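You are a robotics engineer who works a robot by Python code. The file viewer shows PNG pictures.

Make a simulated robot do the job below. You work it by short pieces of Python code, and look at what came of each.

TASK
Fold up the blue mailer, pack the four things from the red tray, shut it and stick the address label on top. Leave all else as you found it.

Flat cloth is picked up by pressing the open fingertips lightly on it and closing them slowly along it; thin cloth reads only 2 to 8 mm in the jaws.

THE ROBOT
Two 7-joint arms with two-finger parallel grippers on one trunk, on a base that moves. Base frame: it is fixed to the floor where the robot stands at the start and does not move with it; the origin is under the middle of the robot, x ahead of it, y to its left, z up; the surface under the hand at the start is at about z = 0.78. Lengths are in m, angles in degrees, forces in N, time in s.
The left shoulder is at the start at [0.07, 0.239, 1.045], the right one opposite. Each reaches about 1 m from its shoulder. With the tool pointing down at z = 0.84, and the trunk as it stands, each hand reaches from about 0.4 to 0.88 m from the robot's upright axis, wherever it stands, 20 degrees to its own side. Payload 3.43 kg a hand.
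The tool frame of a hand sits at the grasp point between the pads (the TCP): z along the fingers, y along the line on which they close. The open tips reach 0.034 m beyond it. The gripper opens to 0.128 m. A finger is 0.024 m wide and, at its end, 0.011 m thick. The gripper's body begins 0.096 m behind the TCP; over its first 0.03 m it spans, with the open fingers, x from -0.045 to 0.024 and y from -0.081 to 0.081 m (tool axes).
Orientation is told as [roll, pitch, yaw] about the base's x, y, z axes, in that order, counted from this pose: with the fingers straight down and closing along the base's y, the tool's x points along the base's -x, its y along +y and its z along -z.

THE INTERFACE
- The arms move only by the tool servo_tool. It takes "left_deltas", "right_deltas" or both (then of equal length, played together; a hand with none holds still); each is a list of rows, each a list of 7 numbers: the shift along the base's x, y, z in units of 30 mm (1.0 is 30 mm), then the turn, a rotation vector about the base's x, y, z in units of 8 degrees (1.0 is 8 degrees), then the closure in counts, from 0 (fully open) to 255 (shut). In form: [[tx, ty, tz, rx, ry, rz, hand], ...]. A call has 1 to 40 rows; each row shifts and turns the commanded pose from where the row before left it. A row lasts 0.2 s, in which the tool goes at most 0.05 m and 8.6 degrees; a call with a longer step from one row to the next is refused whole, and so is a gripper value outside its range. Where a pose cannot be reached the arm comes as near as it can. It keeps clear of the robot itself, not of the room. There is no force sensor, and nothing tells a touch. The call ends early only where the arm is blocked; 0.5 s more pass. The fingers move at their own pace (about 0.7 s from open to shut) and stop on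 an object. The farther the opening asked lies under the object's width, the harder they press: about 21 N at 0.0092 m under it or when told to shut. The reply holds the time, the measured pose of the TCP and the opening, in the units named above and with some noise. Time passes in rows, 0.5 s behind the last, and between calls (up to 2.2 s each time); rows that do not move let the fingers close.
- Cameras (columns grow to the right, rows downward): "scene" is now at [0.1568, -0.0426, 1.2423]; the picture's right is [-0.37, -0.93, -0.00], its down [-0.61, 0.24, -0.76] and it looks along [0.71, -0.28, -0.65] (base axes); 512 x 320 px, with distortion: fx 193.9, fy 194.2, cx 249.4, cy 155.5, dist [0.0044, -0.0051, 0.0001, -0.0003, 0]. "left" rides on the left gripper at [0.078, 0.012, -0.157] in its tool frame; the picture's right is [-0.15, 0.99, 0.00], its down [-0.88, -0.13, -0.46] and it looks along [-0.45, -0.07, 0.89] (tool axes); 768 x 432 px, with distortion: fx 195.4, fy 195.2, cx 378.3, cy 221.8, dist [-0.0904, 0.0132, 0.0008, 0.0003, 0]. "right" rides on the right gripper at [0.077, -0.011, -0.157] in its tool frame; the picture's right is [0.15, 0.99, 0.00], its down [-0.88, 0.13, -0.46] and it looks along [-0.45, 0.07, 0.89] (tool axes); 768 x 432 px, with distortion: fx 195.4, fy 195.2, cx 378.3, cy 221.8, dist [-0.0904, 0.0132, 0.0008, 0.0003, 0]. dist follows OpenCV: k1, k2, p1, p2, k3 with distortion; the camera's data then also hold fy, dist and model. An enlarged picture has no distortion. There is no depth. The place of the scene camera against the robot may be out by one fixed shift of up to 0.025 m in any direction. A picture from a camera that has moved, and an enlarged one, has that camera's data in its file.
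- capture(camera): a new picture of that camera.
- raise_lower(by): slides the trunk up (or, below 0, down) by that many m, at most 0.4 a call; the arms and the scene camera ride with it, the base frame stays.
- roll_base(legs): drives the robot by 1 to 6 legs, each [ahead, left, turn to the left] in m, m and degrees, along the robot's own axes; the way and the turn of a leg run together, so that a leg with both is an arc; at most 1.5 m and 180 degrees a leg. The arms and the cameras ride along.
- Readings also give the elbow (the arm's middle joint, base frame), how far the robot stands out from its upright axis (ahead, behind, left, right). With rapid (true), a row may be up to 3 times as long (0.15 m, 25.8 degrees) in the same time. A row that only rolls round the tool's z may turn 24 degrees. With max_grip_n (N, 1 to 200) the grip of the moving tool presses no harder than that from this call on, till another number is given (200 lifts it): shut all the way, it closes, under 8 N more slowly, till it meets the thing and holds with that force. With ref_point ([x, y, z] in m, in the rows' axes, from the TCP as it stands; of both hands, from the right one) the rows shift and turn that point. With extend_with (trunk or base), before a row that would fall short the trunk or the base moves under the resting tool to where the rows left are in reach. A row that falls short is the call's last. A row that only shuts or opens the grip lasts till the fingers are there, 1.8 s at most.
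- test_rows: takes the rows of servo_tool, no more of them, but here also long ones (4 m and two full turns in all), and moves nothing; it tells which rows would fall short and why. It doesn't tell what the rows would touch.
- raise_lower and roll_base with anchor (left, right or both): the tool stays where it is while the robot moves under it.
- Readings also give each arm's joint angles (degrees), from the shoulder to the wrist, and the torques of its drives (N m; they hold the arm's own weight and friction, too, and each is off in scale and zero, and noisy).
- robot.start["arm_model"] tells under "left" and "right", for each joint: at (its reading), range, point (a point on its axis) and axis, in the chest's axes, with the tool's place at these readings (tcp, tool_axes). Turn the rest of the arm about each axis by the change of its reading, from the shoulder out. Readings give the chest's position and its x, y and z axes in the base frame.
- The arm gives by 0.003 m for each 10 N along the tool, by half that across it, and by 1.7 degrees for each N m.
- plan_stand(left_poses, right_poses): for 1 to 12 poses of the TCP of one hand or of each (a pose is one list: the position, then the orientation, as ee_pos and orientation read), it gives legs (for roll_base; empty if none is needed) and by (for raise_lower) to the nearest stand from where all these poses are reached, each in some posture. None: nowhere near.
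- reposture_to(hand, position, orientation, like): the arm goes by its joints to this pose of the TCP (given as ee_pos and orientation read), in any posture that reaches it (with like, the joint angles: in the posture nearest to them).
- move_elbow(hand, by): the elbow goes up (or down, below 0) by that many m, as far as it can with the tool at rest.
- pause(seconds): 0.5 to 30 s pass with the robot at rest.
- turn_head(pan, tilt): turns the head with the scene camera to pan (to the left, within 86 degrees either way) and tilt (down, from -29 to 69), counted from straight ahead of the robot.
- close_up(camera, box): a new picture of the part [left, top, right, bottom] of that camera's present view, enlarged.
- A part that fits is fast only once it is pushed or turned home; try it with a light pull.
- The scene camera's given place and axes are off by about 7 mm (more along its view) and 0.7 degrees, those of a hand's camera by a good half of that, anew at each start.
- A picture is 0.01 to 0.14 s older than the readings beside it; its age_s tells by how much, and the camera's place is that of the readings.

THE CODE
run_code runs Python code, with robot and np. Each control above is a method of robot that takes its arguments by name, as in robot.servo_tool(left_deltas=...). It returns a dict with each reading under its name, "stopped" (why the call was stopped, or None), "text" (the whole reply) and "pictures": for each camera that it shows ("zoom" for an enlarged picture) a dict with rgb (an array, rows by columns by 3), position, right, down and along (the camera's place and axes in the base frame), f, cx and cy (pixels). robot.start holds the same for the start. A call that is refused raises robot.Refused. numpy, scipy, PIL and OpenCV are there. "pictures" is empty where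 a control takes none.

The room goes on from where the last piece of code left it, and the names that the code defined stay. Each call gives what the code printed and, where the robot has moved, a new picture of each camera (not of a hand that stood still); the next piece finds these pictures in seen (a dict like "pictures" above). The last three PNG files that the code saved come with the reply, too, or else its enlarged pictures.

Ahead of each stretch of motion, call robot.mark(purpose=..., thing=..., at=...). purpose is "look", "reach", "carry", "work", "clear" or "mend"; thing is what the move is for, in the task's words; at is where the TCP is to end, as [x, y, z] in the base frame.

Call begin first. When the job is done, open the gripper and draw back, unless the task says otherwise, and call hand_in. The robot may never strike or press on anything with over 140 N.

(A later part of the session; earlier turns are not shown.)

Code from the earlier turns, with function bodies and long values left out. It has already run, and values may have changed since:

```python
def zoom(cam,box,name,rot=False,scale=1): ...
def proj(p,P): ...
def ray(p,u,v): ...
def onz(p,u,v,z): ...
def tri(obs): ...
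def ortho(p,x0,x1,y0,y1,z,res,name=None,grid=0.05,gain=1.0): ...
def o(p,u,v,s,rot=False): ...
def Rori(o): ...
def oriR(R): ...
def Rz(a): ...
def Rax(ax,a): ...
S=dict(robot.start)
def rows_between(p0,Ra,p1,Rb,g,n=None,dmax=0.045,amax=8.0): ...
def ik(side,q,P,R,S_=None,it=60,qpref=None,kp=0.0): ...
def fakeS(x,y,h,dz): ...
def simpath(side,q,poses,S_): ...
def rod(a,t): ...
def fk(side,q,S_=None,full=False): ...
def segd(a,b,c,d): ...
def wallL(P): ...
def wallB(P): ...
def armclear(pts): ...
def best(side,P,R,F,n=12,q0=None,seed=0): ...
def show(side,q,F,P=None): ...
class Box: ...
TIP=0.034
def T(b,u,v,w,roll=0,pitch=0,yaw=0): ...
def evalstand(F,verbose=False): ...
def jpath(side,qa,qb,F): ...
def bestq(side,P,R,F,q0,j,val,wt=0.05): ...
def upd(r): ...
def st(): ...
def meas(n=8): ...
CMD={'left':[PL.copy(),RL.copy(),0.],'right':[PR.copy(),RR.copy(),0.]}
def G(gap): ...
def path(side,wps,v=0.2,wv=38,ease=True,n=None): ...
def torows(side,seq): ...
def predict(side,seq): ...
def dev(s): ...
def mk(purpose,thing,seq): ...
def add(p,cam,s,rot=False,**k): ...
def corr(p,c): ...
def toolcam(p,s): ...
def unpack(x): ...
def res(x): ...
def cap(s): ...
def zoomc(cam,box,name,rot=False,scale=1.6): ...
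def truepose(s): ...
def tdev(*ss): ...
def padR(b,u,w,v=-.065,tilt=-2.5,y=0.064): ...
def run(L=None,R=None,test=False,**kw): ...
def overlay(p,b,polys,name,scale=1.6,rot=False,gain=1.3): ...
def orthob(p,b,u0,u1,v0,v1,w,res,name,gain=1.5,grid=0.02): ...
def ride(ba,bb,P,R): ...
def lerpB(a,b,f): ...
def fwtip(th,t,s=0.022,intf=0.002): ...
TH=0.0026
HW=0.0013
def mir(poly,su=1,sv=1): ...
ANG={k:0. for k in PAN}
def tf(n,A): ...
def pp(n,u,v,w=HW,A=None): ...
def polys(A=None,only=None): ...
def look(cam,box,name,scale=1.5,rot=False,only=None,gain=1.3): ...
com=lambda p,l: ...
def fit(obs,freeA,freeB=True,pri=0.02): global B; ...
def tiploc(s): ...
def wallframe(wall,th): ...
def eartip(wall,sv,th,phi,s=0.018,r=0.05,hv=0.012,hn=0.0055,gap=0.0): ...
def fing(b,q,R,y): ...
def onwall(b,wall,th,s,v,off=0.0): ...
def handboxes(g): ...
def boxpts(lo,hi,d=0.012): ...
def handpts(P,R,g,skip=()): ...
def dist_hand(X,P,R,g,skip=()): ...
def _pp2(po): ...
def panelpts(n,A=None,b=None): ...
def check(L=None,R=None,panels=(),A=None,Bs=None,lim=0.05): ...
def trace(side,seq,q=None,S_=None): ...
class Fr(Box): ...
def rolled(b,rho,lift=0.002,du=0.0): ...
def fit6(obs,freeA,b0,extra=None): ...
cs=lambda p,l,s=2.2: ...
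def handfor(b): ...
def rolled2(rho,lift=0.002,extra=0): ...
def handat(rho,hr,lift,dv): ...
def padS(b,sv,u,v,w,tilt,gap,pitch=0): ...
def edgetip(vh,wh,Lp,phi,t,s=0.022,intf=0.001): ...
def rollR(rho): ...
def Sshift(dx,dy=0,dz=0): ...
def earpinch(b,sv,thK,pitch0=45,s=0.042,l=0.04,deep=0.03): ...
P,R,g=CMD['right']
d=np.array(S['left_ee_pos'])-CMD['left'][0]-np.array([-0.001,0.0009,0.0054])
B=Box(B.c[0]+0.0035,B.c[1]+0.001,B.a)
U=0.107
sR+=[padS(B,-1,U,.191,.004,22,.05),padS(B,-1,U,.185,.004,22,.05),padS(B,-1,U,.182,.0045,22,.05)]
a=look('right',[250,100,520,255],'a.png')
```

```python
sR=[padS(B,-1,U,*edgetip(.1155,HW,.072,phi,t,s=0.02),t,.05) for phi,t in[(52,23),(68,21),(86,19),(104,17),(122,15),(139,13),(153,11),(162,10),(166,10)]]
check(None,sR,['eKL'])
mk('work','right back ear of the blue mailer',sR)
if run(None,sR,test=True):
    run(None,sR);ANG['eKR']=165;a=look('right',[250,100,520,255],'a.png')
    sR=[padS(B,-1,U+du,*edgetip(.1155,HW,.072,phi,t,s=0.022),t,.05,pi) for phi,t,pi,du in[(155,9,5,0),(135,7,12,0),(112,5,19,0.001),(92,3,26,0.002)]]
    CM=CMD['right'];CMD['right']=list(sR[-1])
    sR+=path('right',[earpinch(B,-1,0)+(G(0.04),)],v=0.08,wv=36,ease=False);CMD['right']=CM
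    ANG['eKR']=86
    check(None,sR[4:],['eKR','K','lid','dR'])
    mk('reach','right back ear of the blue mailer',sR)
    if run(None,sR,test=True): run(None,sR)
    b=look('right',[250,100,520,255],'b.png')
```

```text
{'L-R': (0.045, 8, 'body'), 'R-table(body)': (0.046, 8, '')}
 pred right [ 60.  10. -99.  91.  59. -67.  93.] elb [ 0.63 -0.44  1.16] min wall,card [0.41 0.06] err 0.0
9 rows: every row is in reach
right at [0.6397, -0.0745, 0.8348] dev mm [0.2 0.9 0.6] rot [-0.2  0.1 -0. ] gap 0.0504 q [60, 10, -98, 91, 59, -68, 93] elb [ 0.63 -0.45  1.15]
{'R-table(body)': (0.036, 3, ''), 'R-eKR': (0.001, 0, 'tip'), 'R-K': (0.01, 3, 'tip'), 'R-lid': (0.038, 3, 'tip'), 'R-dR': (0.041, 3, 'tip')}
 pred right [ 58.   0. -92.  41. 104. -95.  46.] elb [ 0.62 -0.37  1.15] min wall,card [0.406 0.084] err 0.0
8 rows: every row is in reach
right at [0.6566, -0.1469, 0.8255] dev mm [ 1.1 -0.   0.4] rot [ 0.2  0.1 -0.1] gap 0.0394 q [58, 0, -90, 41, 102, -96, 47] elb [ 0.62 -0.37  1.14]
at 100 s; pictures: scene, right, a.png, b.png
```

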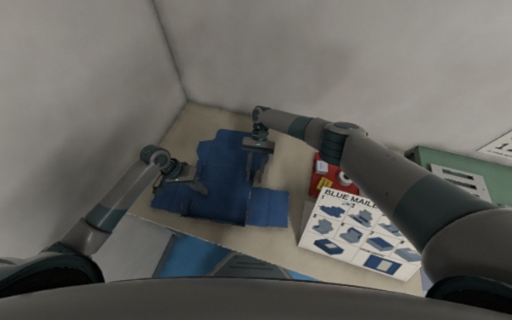

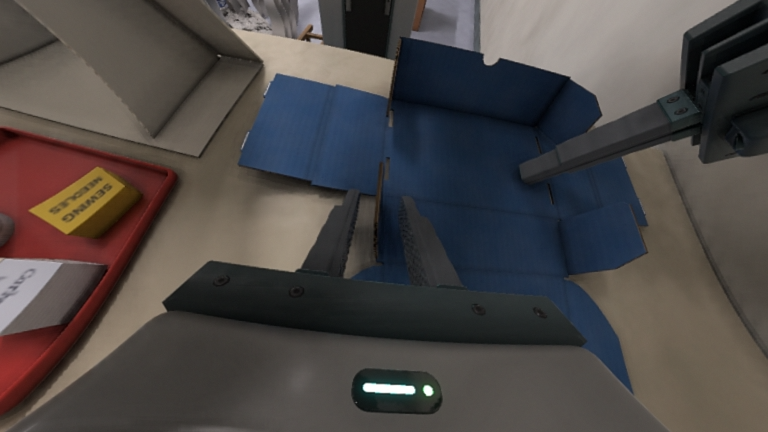

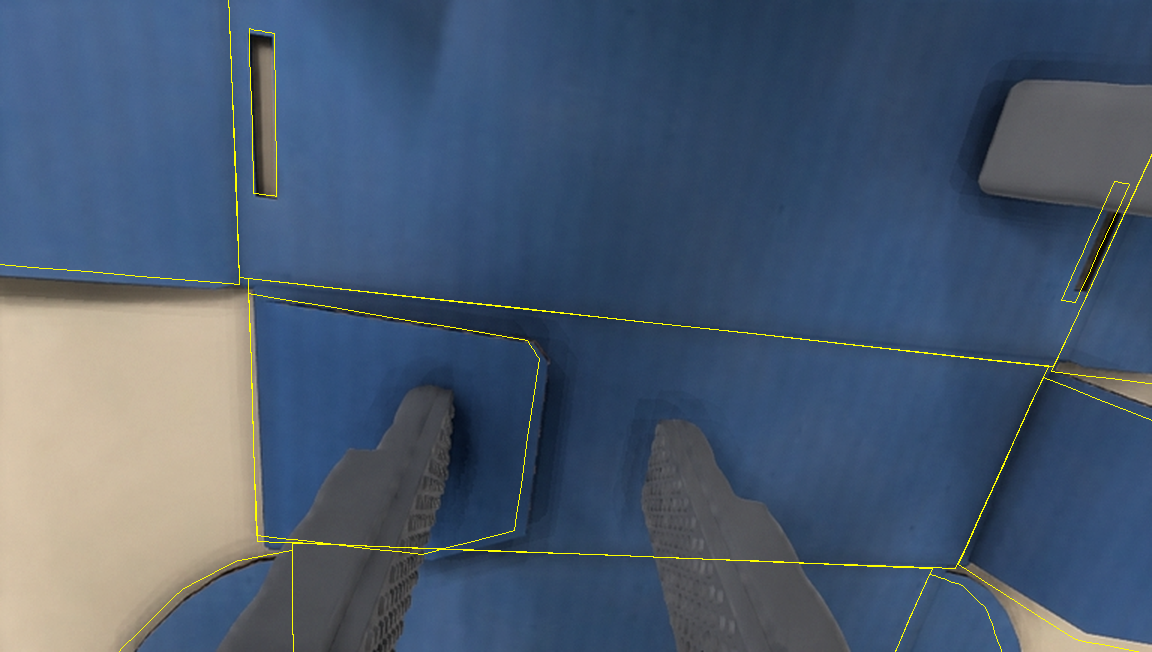

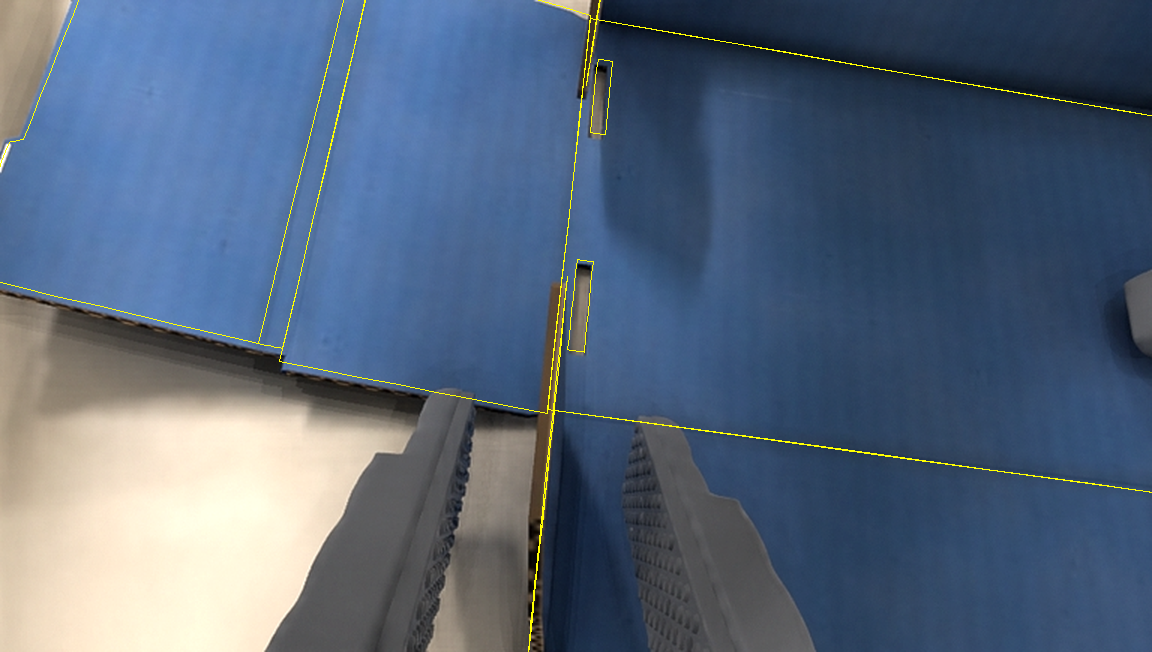

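```python
t0=tiploc('left');print(t0)
sL=path('left',[T(B,t0[0],t0[1],t0[2],-10,-14)],wv=22)
P,R,g=CMD['right']
sR=[(P,R,G(0.01)),(P,R,255.),(P,R,255.),(P,R,255.)]
ths=[3,8,15,23,31,39,47,55,63,70,76,81,85]
def earp(th,lag=0):
    h,up,inn=wallframe('K',th);q=h+up*.042+inn*.04+np.array([0,-.1165,0]);R=B.O(0,45-th+lag,0)
    return B.P(*q)+R[:,2]*(0.03-TIP),R,255.
sR+=[earp(th,max(0,th-65)*0.25) for th in ths]
As=[dict(ANG,K=t,eKR=90) for t in[0]*4+ths]
check(sL,sR,['lid','dL','eKL','eFR','F','tuck','oR'],As)
mk('work','back wall of the blue mailer',sR)
if run(sL,sR,test=True): run(sL,sR)
ANG['K']=85;ANG['eKR']=90;print(S['right_joint torques'])
a=look('left',[130,0,560,280],'a.png');b=look('scene',[145,110,300,240],'b.png',2.2)
```

```text
[ 0.022   0.0691 -0.001 ]
{'L-R': (0.046, 16, 'body'), 'L-table(body)': (0.023, 0, ''), 'L-eKL': (0.023, 16, 'fin'), 'R-table(body)': (0.036, 3, ''), 'R-lid': (0.038, 0, 'tip'), 'R-eFR': (0.027, 16, 'fin'), 'R-oR': (0.013, 16, 'tip')}
 pred left [ -1.  32. -28. 121.  28. -85.  33.] elb [0.19 0.24 1.  ] min wall,card [0.067 0.389] err 0.0
 pred right [  58.    6. -120.  112.   19.  -98.  129.] elb [ 0.62 -0.42  1.13] min wall,card [0.416 0.023] err 0.0
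17 rows: every row is in reach
left at [0.5413, 0.043, 0.8189] dev mm [-2.2  1.1  6.4] rot [ 0.1  0.1 -0.2] gap 0.0 q [-1, 32, -28, 121, 29, -85, 33] elb [0.18 0.24 1.  ]
right at [0.573, -0.1489, 0.8329] dev mm [ 0.8 -0.1  2. ] rot [ 0.1 -0.1 -0.2] gap 0.0021 q [58, 6, -120, 112, 18, -98, 129] elb [ 0.61 -0.42  1.13]
[11.13, -3.44, 6.55, 7.01, -0.53, 0.27, -0.06]
at 103 s; pictures: scene, right, left, a.png, b.png
```

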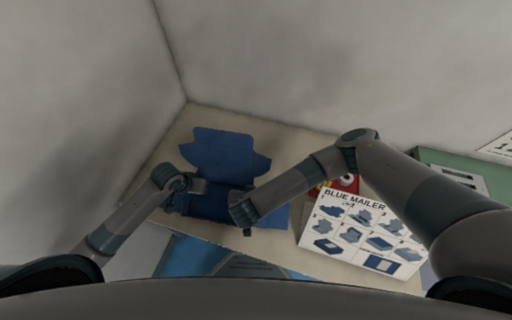

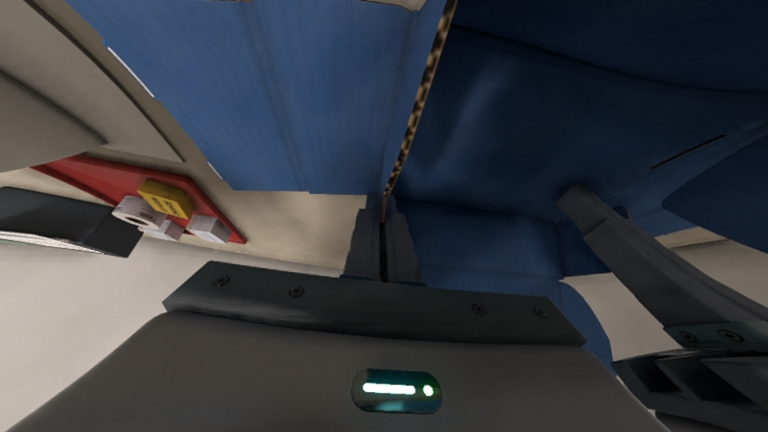

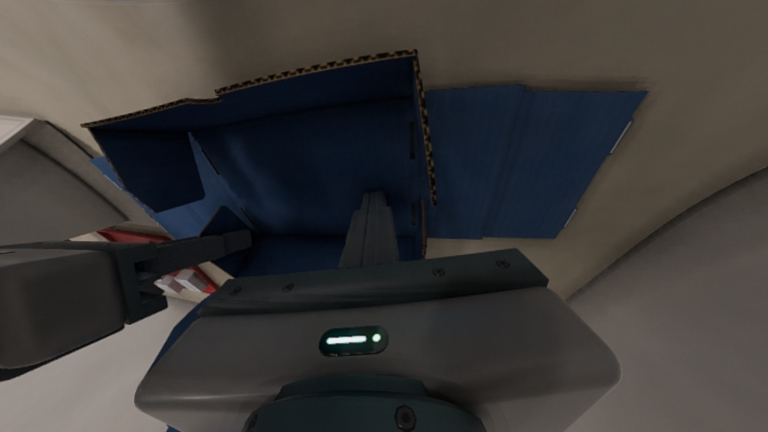

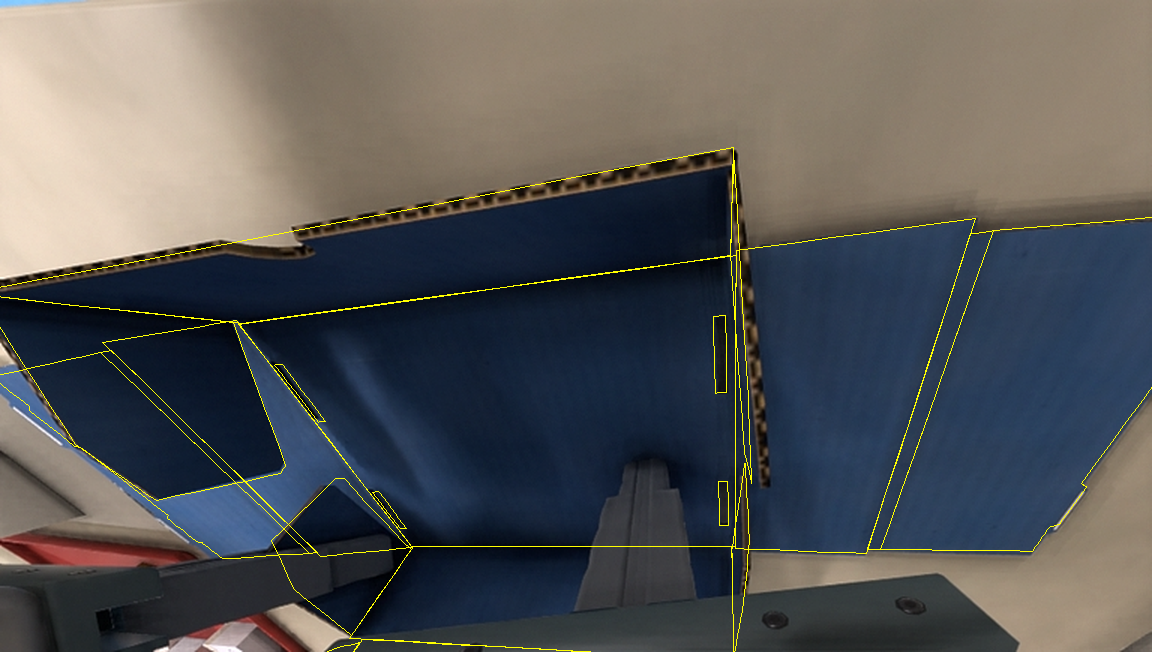

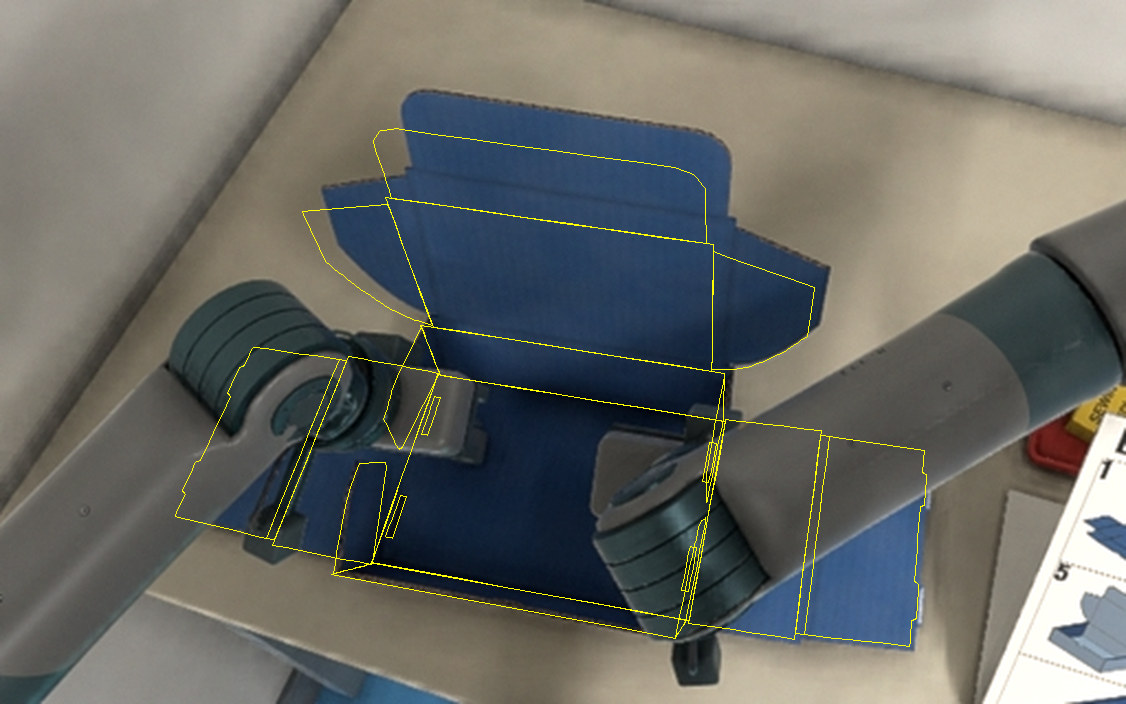

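```python
c=look('right',[380,150,680,320],'c.png')
a2=look('left',[330,150,500,260],'a.png')
```

```text
at 103 s; pictures: c.png, a.png
```

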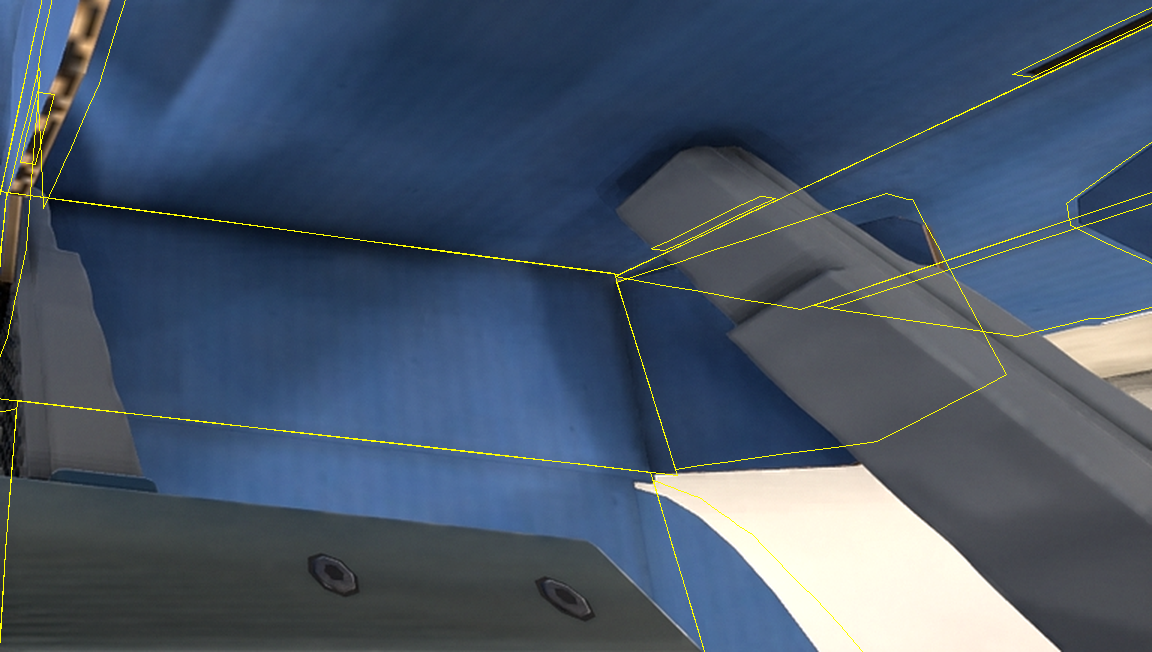

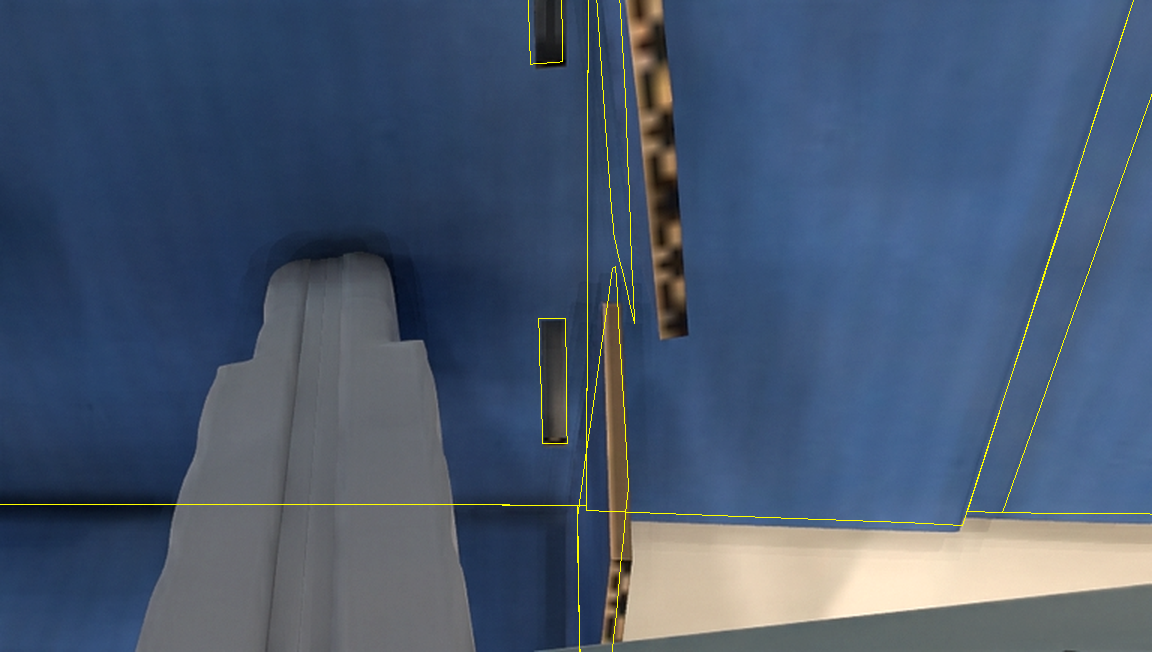

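```python
fit(com(c,[((654,476),'K',(.1495,.1155)),((635,485),'lid',(.151,.106)),((923,223),'eKL',(.084,.1875))])+com(a2,[((620,560),'eKL',(.132,.1875)),((611,304),'eKL',(.082,.1875)),((674,337),'eFL',(-.132,.1875)),((539,319),'base',(.025,.1085,TH)),((567,444),'base',(.057,.1135,TH)),((961,531),'oL',(.078,.1925,TH))])+com(a,[((731,156),'F',(-.1495,.1155)),((325,486),'eKR',(.082,-.1875))]),['K','eKL','eFL','F'])
fit(cs(b,[((322,187),'dL',(.271,.171)),((831,268),'dR',(.271,-.171)),((407,168),'lid',(.3,.106)),((736,218),'lid',(.3,-.106))]),['lid','dL','dR'],freeB=False)
print('front ear corners',pp('eFL',-.1445,.1625).round(4),pp('eFL',-.132,.1875).round(4),'back',pp('eKL',.1445,.1625).round(4),pp('eKL',.132,.1875).round(4))
```

```text
B [ 0.5309 -0.0333] 1.2 {'K': 78.7, 'eKL': 85.7, 'eFL': 82.8, 'F': 69.9} res mm [0.6 2.8 1.1 0.4 1.9 1.2 0.4 0.4 0.5 0.8 1.7]
B [ 0.5309 -0.0333] 1.2 {'lid': -1.3, 'dL': -1.4, 'dR': 3.9} res mm [2.3 8.2 3.4 9.5]
front ear corners [-0.056   0.1214  0.0812] [-0.0285  0.1246  0.0779] back [0.0438 0.119  0.0772] [0.0169 0.1209 0.0698]
at 103 s; pictures: none, as the robot has not moved
```

```python
def side(sv,al,be,A=None,b1=None):
    k='L' if sv>0 else 'R';A=dict(A or ANG);b1=be/2 if b1 is None else b1
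    A['o'+k]=al;A['s'+k]=b1;A['i'+k]=be-b1;return A
def wingpt(sv,al,be,r,b1=None,w=0.0):
    q=pp('iL' if sv>0 else 'iR',0,sv*(.199+r),w,side(sv,al,be,b1=b1));return abs(q[1]),q[2]
def lifttip(sv,al,t,s,intf,be=0,L=0.0735):
    v,w=wingpt(sv,al,be,L);tt=np.radians(t)
    return v-s*np.sin(tt)-intf*np.cos(tt),w-s*np.cos(tt)+intf*np.sin(tt)
PI=-16;U=0.04
t0=tiploc('left')
app=path('left',[T(B,t0[0]-.008,t0[1]+.008,.06,-12,-15),T(B,.012,.10,.10,-14,-16),T(B,.015,.16,.10,-15,-16)+(255.,),padS(B,1,U-.01,.275,.055,15,.10,PI),padS(B,1,U,.284,.008,15,.10,PI)],v=0.2)
app+=[padS(B,1,U,.278,.0062,15,.10,PI)]
ph1=[padS(B,1,U,.273,.0058,15,.10,PI),padS(B,1,U,.270,.006,15,.10,PI)]
al1=[7,12,19,27,36,46,56,66,75,82]
for al,gap in zip(al1,[.10,.10,.10,.09,.08,.068,.056,.046,.04,.04]):
    s=min(0.024,0.008+0.0005*(al-4))
    if al<75: q=lifttip(1,al,15,s,0.002)
    else: q=wingpt(1,al,3,0.05)
    ph1.append(padS(B,1,U,q[0],q[1],15,gap,PI))
ph2=[];ab=[(89,6),(90,20),(90,36),(90,52),(90,67),(90,80)]
for al,be in ab: ph2.append(padS(B,1,U,*wingpt(1,al,be,0.05),15,.04,PI))
ANG['K']=85
As=[ANG]*(len(app)+2)+[side(1,a_,0) for a_ in al1]+[side(1,*x) for x in ab]
sL=app+ph1+ph2
check(sL,None,['lid','dL','eKL','eFL','F','tuck'],As);print(len(app),len(sL))
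trace('left',sL[::2]);
q=bestq('left',*CMD['left'][:2],S,np.array(S['left_joint angles']),2,-10);show('left',q,S);trace('left',sL[::2],q);
```

```text
{'L-wall': (0.024, 8, ''), 'L-table(body)': (0.03, 11, ''), 'L-lid': (0.033, 27, 'tip'), 'L-dL': (0.036, 16, 'tip'), 'L-eKL': (0.022, 0, 'fin'), 'L-eFL': (0.03, 0, 'fin'), 'R-lid': (0.038, 27, 'tip')}
10 28
0 [ -1  32 -27 123  30 -86  34] [0.187 0.243 1.002] [0.08  0.396] 0.0
1 [ -1  37 -21 132  39 -91  36] [0.185 0.276 1.023] [0.048 0.439] 0.0
2 [ -4  45 -12 129  49 -85  31] [0.162 0.32  1.061] [0.005 0.511] 0.0
3 [ -6  48  -9 118  55 -77  21] [0.152 0.339 1.081] [-0.012  0.569] 0.0
4 [ -5  46 -11 110  53 -72  15] [0.157 0.325 1.067] [0.001 0.574] 0.0
5 [ -5  45 -12 111  52 -73  16] [0.158 0.32  1.061] [0.006 0.564] 0.0
6 [ -5  45 -12 112  52 -74  17] [0.159 0.319 1.061] [0.007 0.559] 0.0
7 [ -4  45 -11 116  52 -77  20] [0.163 0.324 1.065] [0.002 0.553] 0.0
8 [ -2  46 -11 120  52 -81  24] [0.17  0.328 1.068] [-0.003  0.544] 0.0
9 [  1  45 -12 126  52 -86  30] [0.187 0.326 1.065] [-0.003  0.523] 0.0
10 [  4  42 -16 131  50 -92  36] [0.21  0.311 1.052] [0.01 0.49] 0.0
11 [  7  39 -20 133  46 -95  40] [0.228 0.291 1.036] [0.028 0.458] 0.0
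12 [  7  35 -23 133  42 -97  41] [0.236 0.271 1.022] [0.047 0.428] 0.0
13 [  7  33 -26 131  38 -95  41] [0.233 0.255 1.011] [0.064 0.405] 0.0
   left [ -7.  14. -10. 120.  20. -94.  12.] elb [0.16 0.12 0.95] clr [0.21 0.39] err None
0 [ -7  15  -9 123  22 -97  13] [0.161 0.124 0.956] [0.202 0.396] 0.0
1 [  -5   17   -3  132   31 -105   15] [0.171 0.146 0.961] [0.179 0.439] 0.0
2 [  -5   22    6  129   41 -105   11] [0.167 0.187 0.975] [0.12  0.511] 0.0
3 [ -5  26  11 118  45 -99   3] [0.164 0.215 0.988] [0.053 0.564] 0.0
4 [ -5  25   9 110  43 -92  -2] [0.165 0.208 0.984] [0.039 0.562] 0.0
5 [ -6  24   9 111  42 -92  -1] [0.164 0.201 0.982] [0.05  0.557] 0.0
6 [ -5  24   8 112  41 -92  -1] [0.165 0.2   0.981] [0.056 0.553] 0.0
7 [ -5  24   8 116  42 -96   2] [0.17  0.202 0.981] [0.065 0.55 ] 0.0
8 [  -3   24    8  120   42 -101    6] [0.18  0.203 0.981] [0.078 0.543] 0.0
9 [  -1   23    6  126   42 -107   11] [0.197 0.198 0.979] [0.105 0.523] 0.0
10 [   1   21    2  131   40 -111   17] [0.215 0.181 0.972] [0.14 0.49] 0.0
11 [   2   18   -2  133   36 -113   20] [0.225 0.161 0.966] [0.158 0.458] 0.0
12 [   2   16   -6  133   32 -112   21] [0.224 0.143 0.96 ] [0.176 0.428] 0.0
13 [   0   14   -8  131   29 -109   20] [0.214 0.13  0.956] [0.191 0.405] 0.0
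at 103 s; pictures: none, as the robot has not moved
```

```python
sR=[earp(88,6.5),earp(91,8)]
mk('work','back wall of the blue mailer',sR);run(None,sR)
mk('reach','left side flap of the blue mailer',app)
upd(robot.move_elbow(hand='left',by=-0.042));dev('left')
if run(app,None,test=True): run(app,None)
a=look('left',[130,60,560,280],'a.png');c=look('right',[380,150,680,320],'c.png')
```

```text
right at [0.5678, -0.1501, 0.8292] dev mm [ 1.2 -1.   2.5] rot [ 0.1 -0.5 -0.3] gap 0.0021 q [56, 5, -122, 112, 15, -101, 130] elb [ 0.61 -0.41  1.12]
left at [0.5416, 0.0429, 0.8191] dev mm [-1.9  1.   6.6] rot [ 0.1 -0.  -0.4] gap 0.0 q [-7, 17, -12, 121, 22, -94, 15] elb [0.16 0.14 0.96]
 pred left [ -6.  27.   7. 110.  44. -90.   0.] elb [0.16 0.22 0.99] min wall,card [0.039 0.397] err 0.0
10 rows: every row is in reach
left at [0.5559, 0.2068, 0.8381] dev mm [-0.6  1.4  6.4] rot [-0.1 -0.1 -0.2] gap 0.0999 q [-7, 33, 2, 111, 48, -85, 6] elb [0.15 0.25 1.01]
at 108 s; pictures: scene, right, left, a.png, c.png
```

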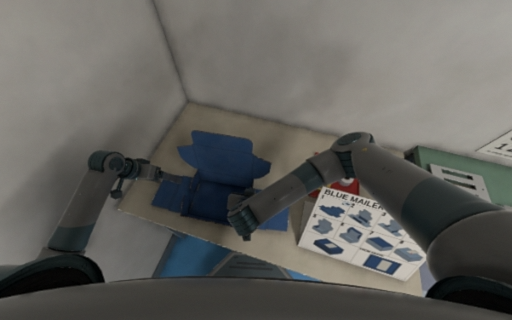

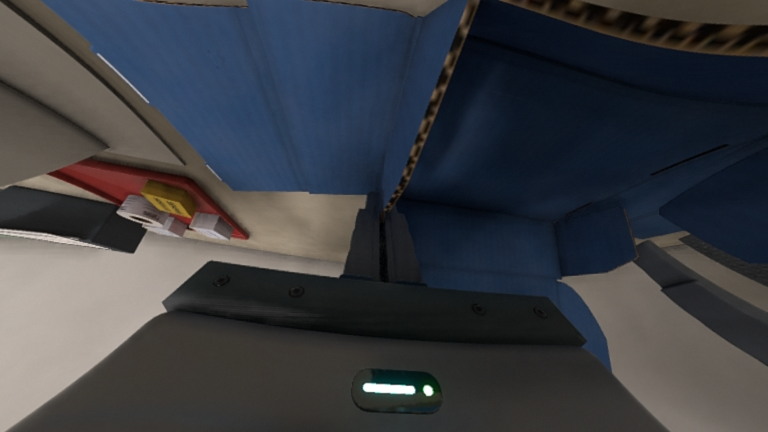

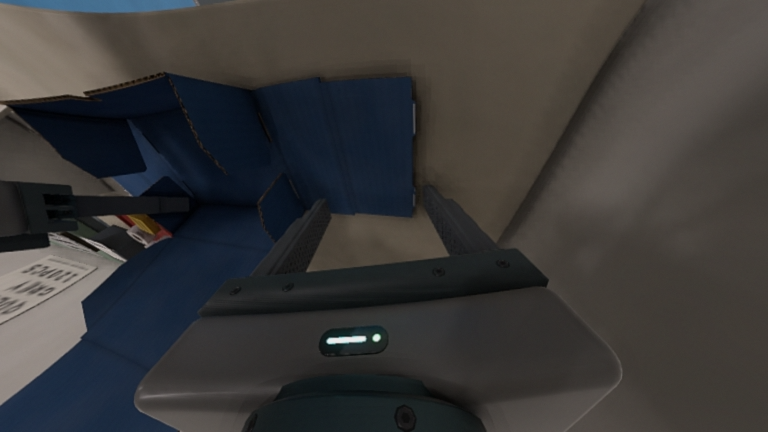

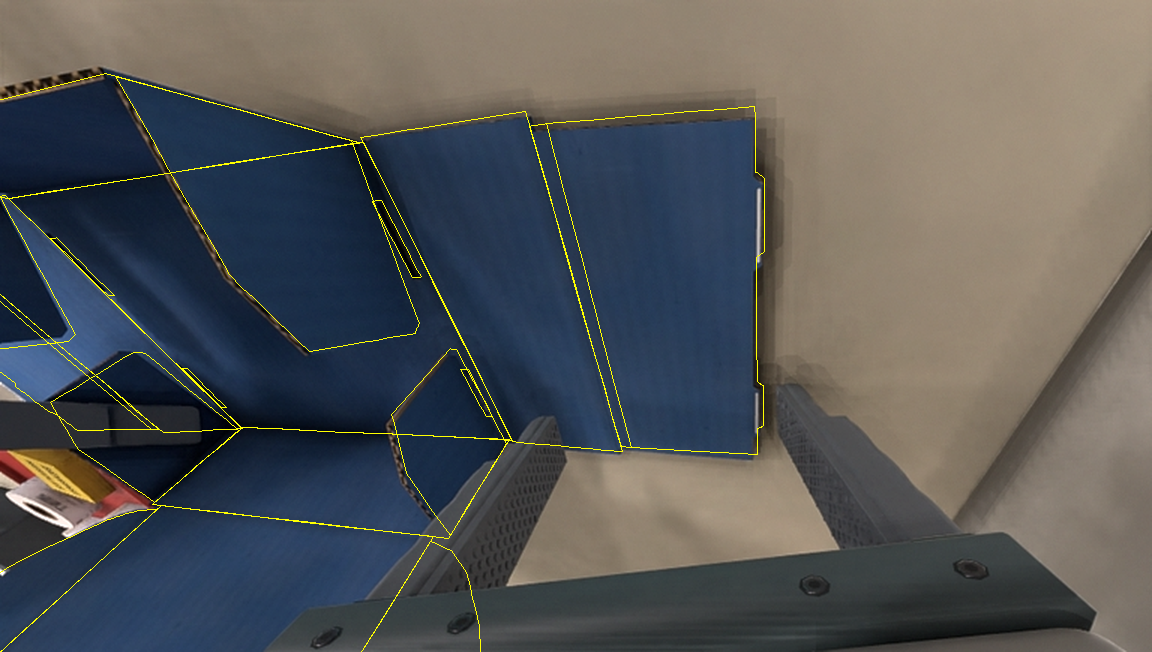

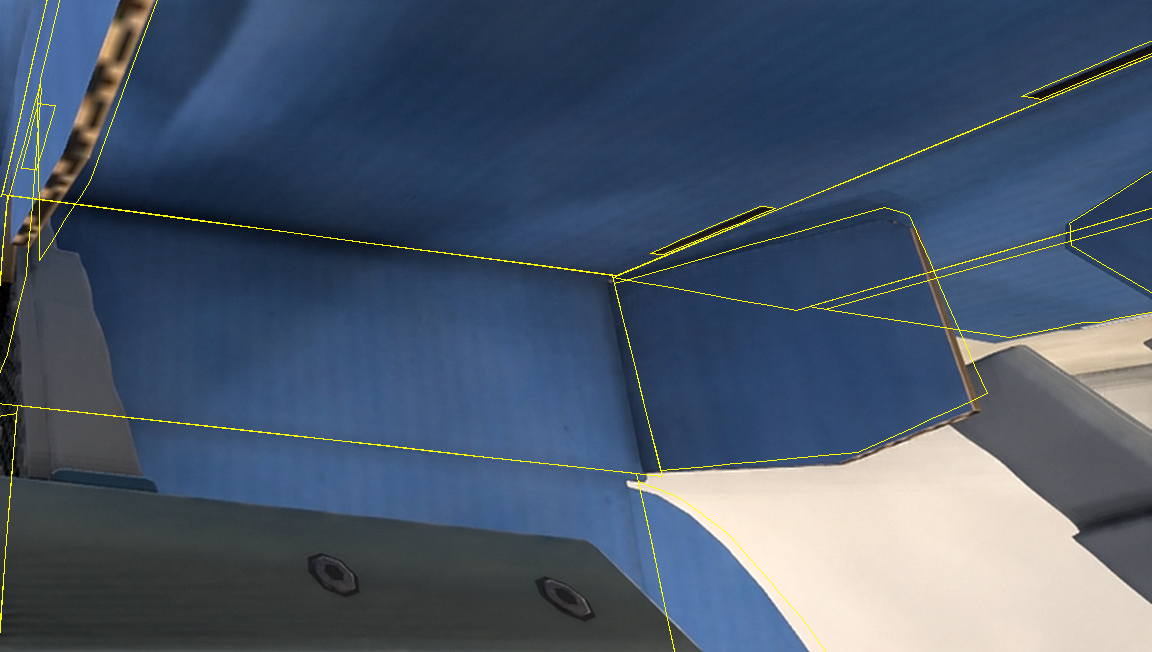

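```python
CMD['left'][0]=CMD['left'][0]+np.array([-0.0008,0.001,0.0062])
fit(com(c,[((646,477),'K',(.1495,.1155)),((911,226),'eKL',(.084,.1875)),((977,412),'eKL',(.132,.1875)),((843,464),'eKL',(.1445,.1625))])+com(a,[((754,121),'iL',(-.071,.2705,TH)),((753,460),'iL',(.071,.2705,TH)),((525,118),'oL',(-.078,.1925,TH)),((620,455),'oL',(.078,.1925,TH)),((104,73),'F',(-.1495,.1155)),((305,353),'eFL',(-.132,.1875)),((390,419),'eKL',(.132,.1875)),((361,140),'base',(-.0765,.1175))]),['K','eKL','eFL','F','oL'])
print(pp('iL',0.04,.2735,0),pp('eKL',.1445,.1625),S['right_joint torques'])
zoomc('left',[370,160,498,232],'a.png');
```

```text
B [ 0.5287 -0.0344] 0.23 {'K': 82.6, 'eKL': 85.0, 'eFL': 84.3, 'F': 70.2, 'oL': 3.3} res mm [0.5 0.1 1.1 1.  0.9 0.1 0.4 1.1 0.5 0.  1.8 0.9]
[0.04       0.27331706 0.00896372] [0.03886491 0.11957841 0.07478446] [9.79, -2.66, 5.27, 6.34, 0.2, 0.58, 0.02]
at 108 s; pictures: a.png
```

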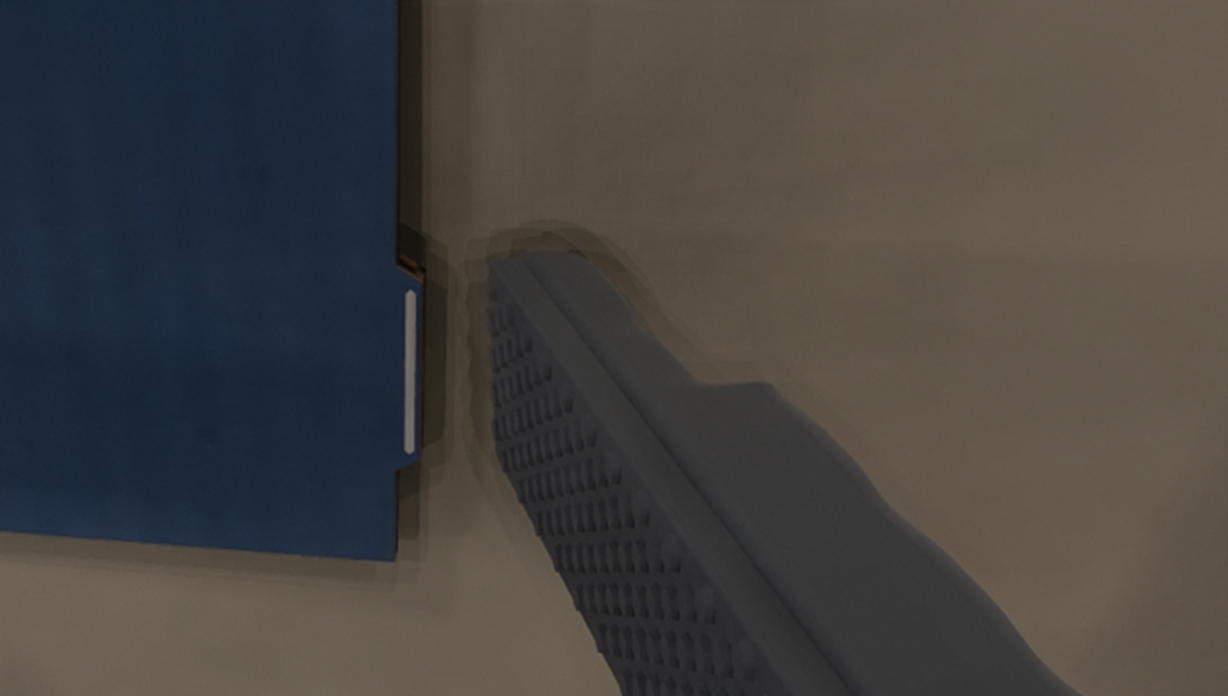

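```python
Rhold=tuple(CMD['right'])
def rollR(rho):
    piv=np.array([0,-.1175,0]);Rr=Rax([1,0,0],rho);b=Fr(B.P(*(piv-Rr@piv)),B.R@Rr)
    return ride(B,b,*Rhold[:2])+(255.,)
sR=[rollR(1.5),rollR(2.6),rollR(2.6),rollR(2.6),rollR(1.2),Rhold]
ph1=[padS(B,1,U,.279,.008,15,.10,PI),padS(B,1,U,.276,.0068,15,.10,PI),padS(B,1,U,.270,.0068,15,.10,PI),padS(B,1,U,.2665,.0068,15,.10,PI),padS(B,1,U,.265,.008,15,.10,PI)]
al1=[12,19,27,36,46,56,66]
for al,gap in zip(al1,[.10,.10,.095,.085,.072,.06,.048]):
    ph1.append(padS(B,1,U,*lifttip(1,al,15,min(0.026,0.021+0.0003*(al-12)),0.002,be=2,L=0.0725),15,gap,PI))
As=[ANG]*5+[side(1,a_,0) for a_ in al1]
check(ph1,sR,['lid','dL','eKL','eFL'],As)
mk('work','left side wall of the blue mailer',ph1)
if run(ph1,sR,test=True): run(ph1,sR)
ANG.update(side(1,66,2))
a=look('left',[130,40,560,280],'a.png');c=look('right',[380,100,740,320],'c.png')
```

```text
{'L-wall': (0.03, 0, ''), 'L-table(body)': (0.031, 3, ''), 'L-lid': (0.044, 11, 'tip'), 'L-dL': (0.038, 8, 'tip'), 'L-eKL': (0.022, 7, 'tip'), 'R-table(body)': (0.038, 3, ''), 'R-lid': (0.043, 0, 'tip')}
 pred left [   0.   31.   -3.  129.   46. -102.   22.] elb [0.2  0.24 1.  ] min wall,card [0.044 0.503] err 0.0
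 pred right [  56.    5. -122.  111.   15. -100.  130.] elb [ 0.61 -0.41  1.12] min wall,card [0.466 0.011] err 0.0
12 rows: every row is in reach
left at [0.5606, 0.1232, 0.9363] dev mm [ 1.8  1.9 -0.4] rot [-0.   0.  -0.1] gap 0.0484 q [0, 32, -3, 128, 47, -100, 22] elb [0.19 0.25 1.01]
right at [0.5673, -0.1501, 0.8301] dev mm [ 0.7 -1.   3.4] rot [ 0.3 -0.4 -0.5] gap 0.0021 q [56, 5, -122, 112, 15, -101, 131] elb [ 0.61 -0.41  1.12]
at 111 s; pictures: scene, left, a.png, c.png
```

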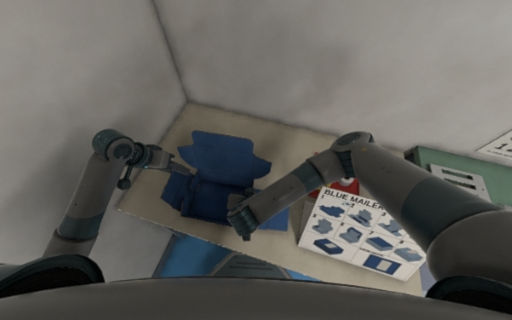

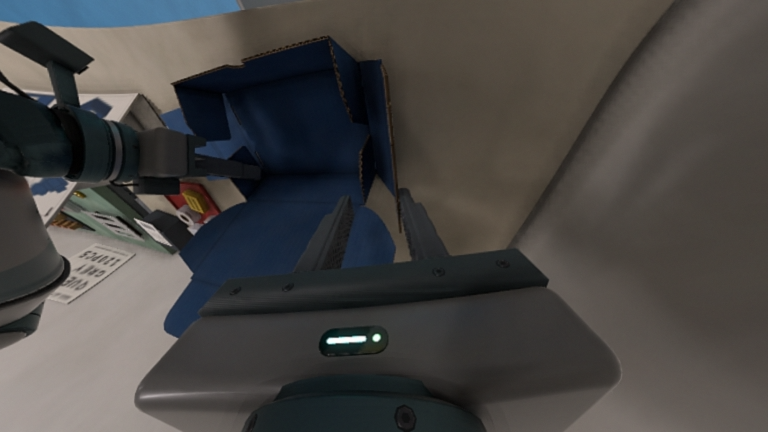

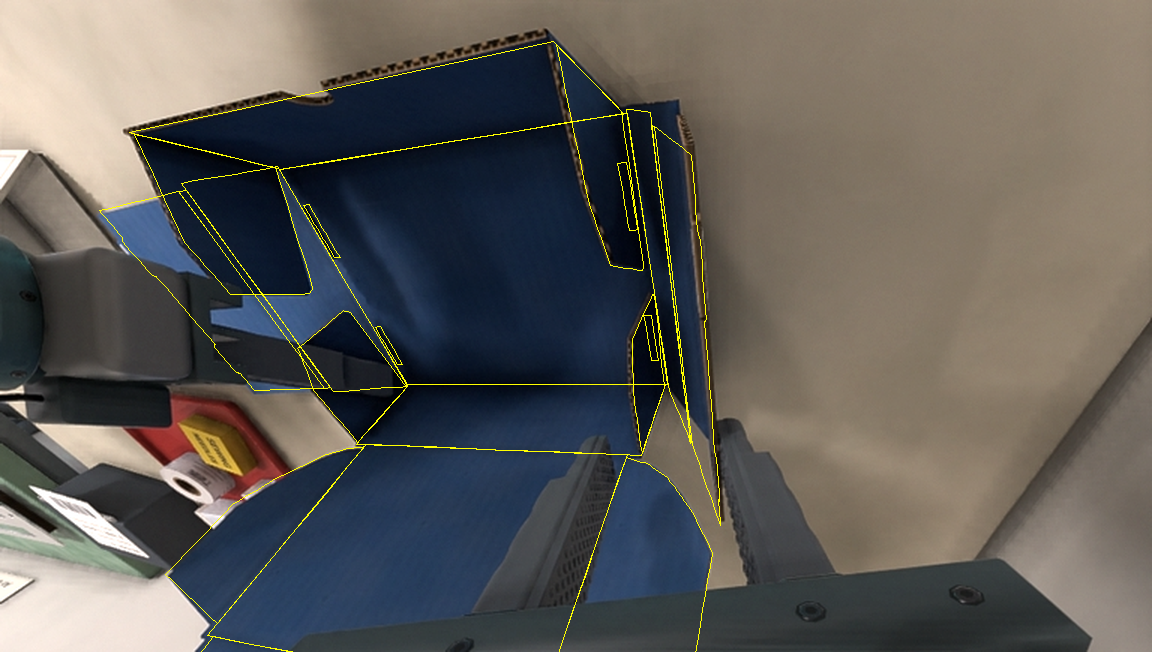

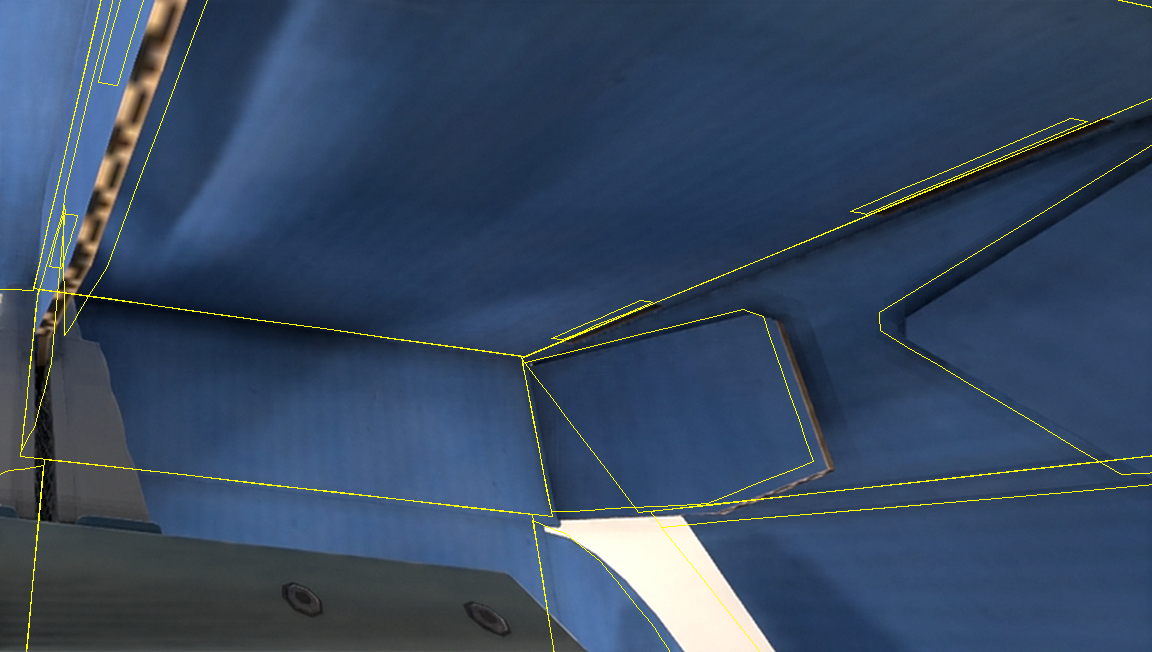

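```python
ANG['oL']=56;ANG['sL']=10;ANG['iL']=10
fit(com(c,[((560,520),'K',(.1495,.1155)),((781,321),'eKL',(.084,.1875)),((831,469),'eKL',(.132,.1875)),((905,340),'eFL',(-.084,.1875))])+com(a,[((682,116),'iL',(-.071,.2705)),((716,505),'iL',(.071,.2705)),((679,100),'oL',(-.078,.1925)),((546,33),'F',(-.1495,.1155)),((126,131),'F',(-.1495,-.1155)),((609,262),'eFL',(-.132,.1875)),((628,340),'eKL',(.132,.1875)),((624,106),'base',(-.0765,.1175)),((101,211),'iR',(-.071,-.2705))]),['K','eKL','eFL','F','oL','sL'])
overlay(a,B,polys(),'a.png',1.5)
P,R,g=CMD['left'];print('pad',B.loc(P+R@np.array([0,.024,TIP])),'edge',pp('iL',.04,.2725))
```

```text
B [ 0.5264 -0.0346] 0.84 {'K': 80.4, 'eKL': 85.5, 'eFL': 84.1, 'F': 70.6, 'oL': 55.7, 'sL': 13.6} res mm [2.  0.9 1.4 4.8 3.8 4.9 2.2 1.  0.3 1.5 1.  0.8 1.1]
pad [0.04419622 0.17001086 0.1179366 ] edge [0.04       0.17571012 0.14154893]
at 111 s; pictures: a.png
```

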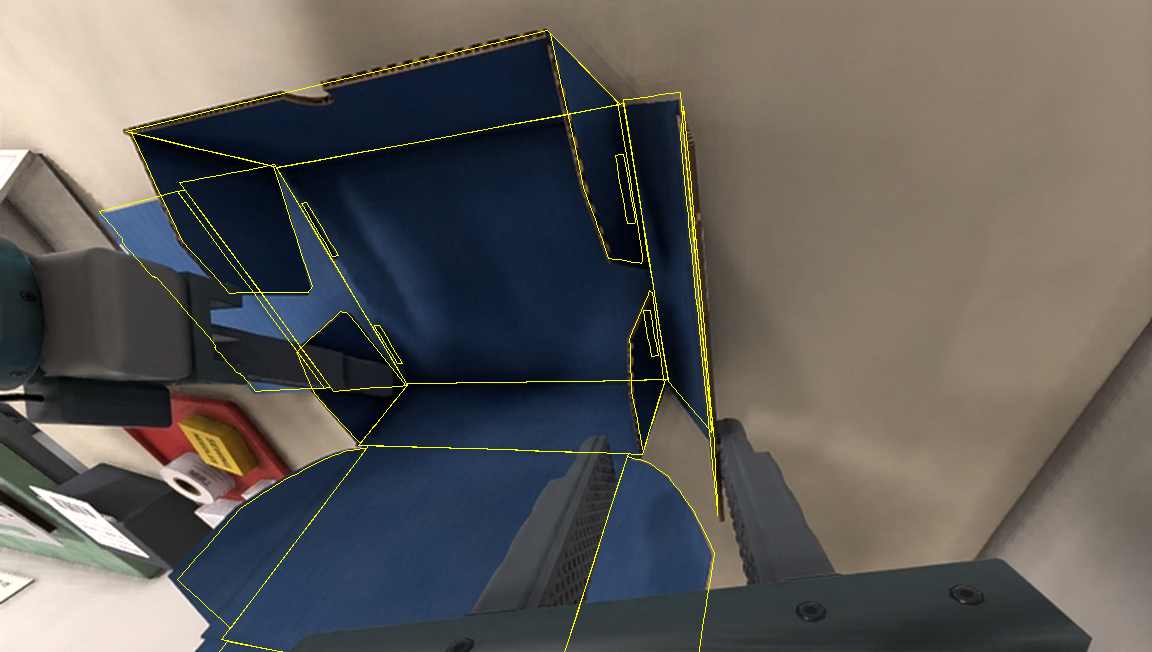

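```python
ab=[(64,22),(75,22),(85,24),(90,32),(90,45),(90,58),(90,70),(90,80)]
ph2=[padS(B,1,U,*wingpt(1,al,be,0.05),15,.04,PI) for al,be in ab]
As=[side(1,*x) for x in ab]
check(ph2,None,['lid','dL'],As)
mk('work','left side wall of the blue mailer',ph2)
if run(ph2,None,test=True): run(ph2,None)
ANG.update(side(1,90,80));print(S['left_joint torques'],S['right_joint torques'])
a=look('left',[130,20,560,280],'a.png');c=look('right',[380,60,768,320],'c.png');b=look('scene',[150,120,290,235],'b.png',2.2)
```

```text
{'L-lid': (0.04, 7, 'tip'), 'L-dL': (0.047, 3, 'tip'), 'R-lid': (0.045, 7, 'tip')}
 pred left [   1.   23.  -16.  131.   33. -101.   29.] elb [0.21 0.19 0.98] min wall,card [0.076 0.399] err 0.0
8 rows: every row is in reach
left at [0.5566, 0.0194, 0.9108] dev mm [0.4 0.1 1.8] rot [ 0.2 -0.2 -0.1] gap 0.0398 q [3, 28, -22, 131, 35, -97, 35] elb [0.22 0.22 0.99]
[9.39, 5.05, 2.02, 4.25, 0.04, -0.13, 0.22] [10.5, -1.72, 5.34, 6.31, 0.05, 0.28, 0.04]
at 113 s; pictures: scene, left, a.png, c.png, b.png
```

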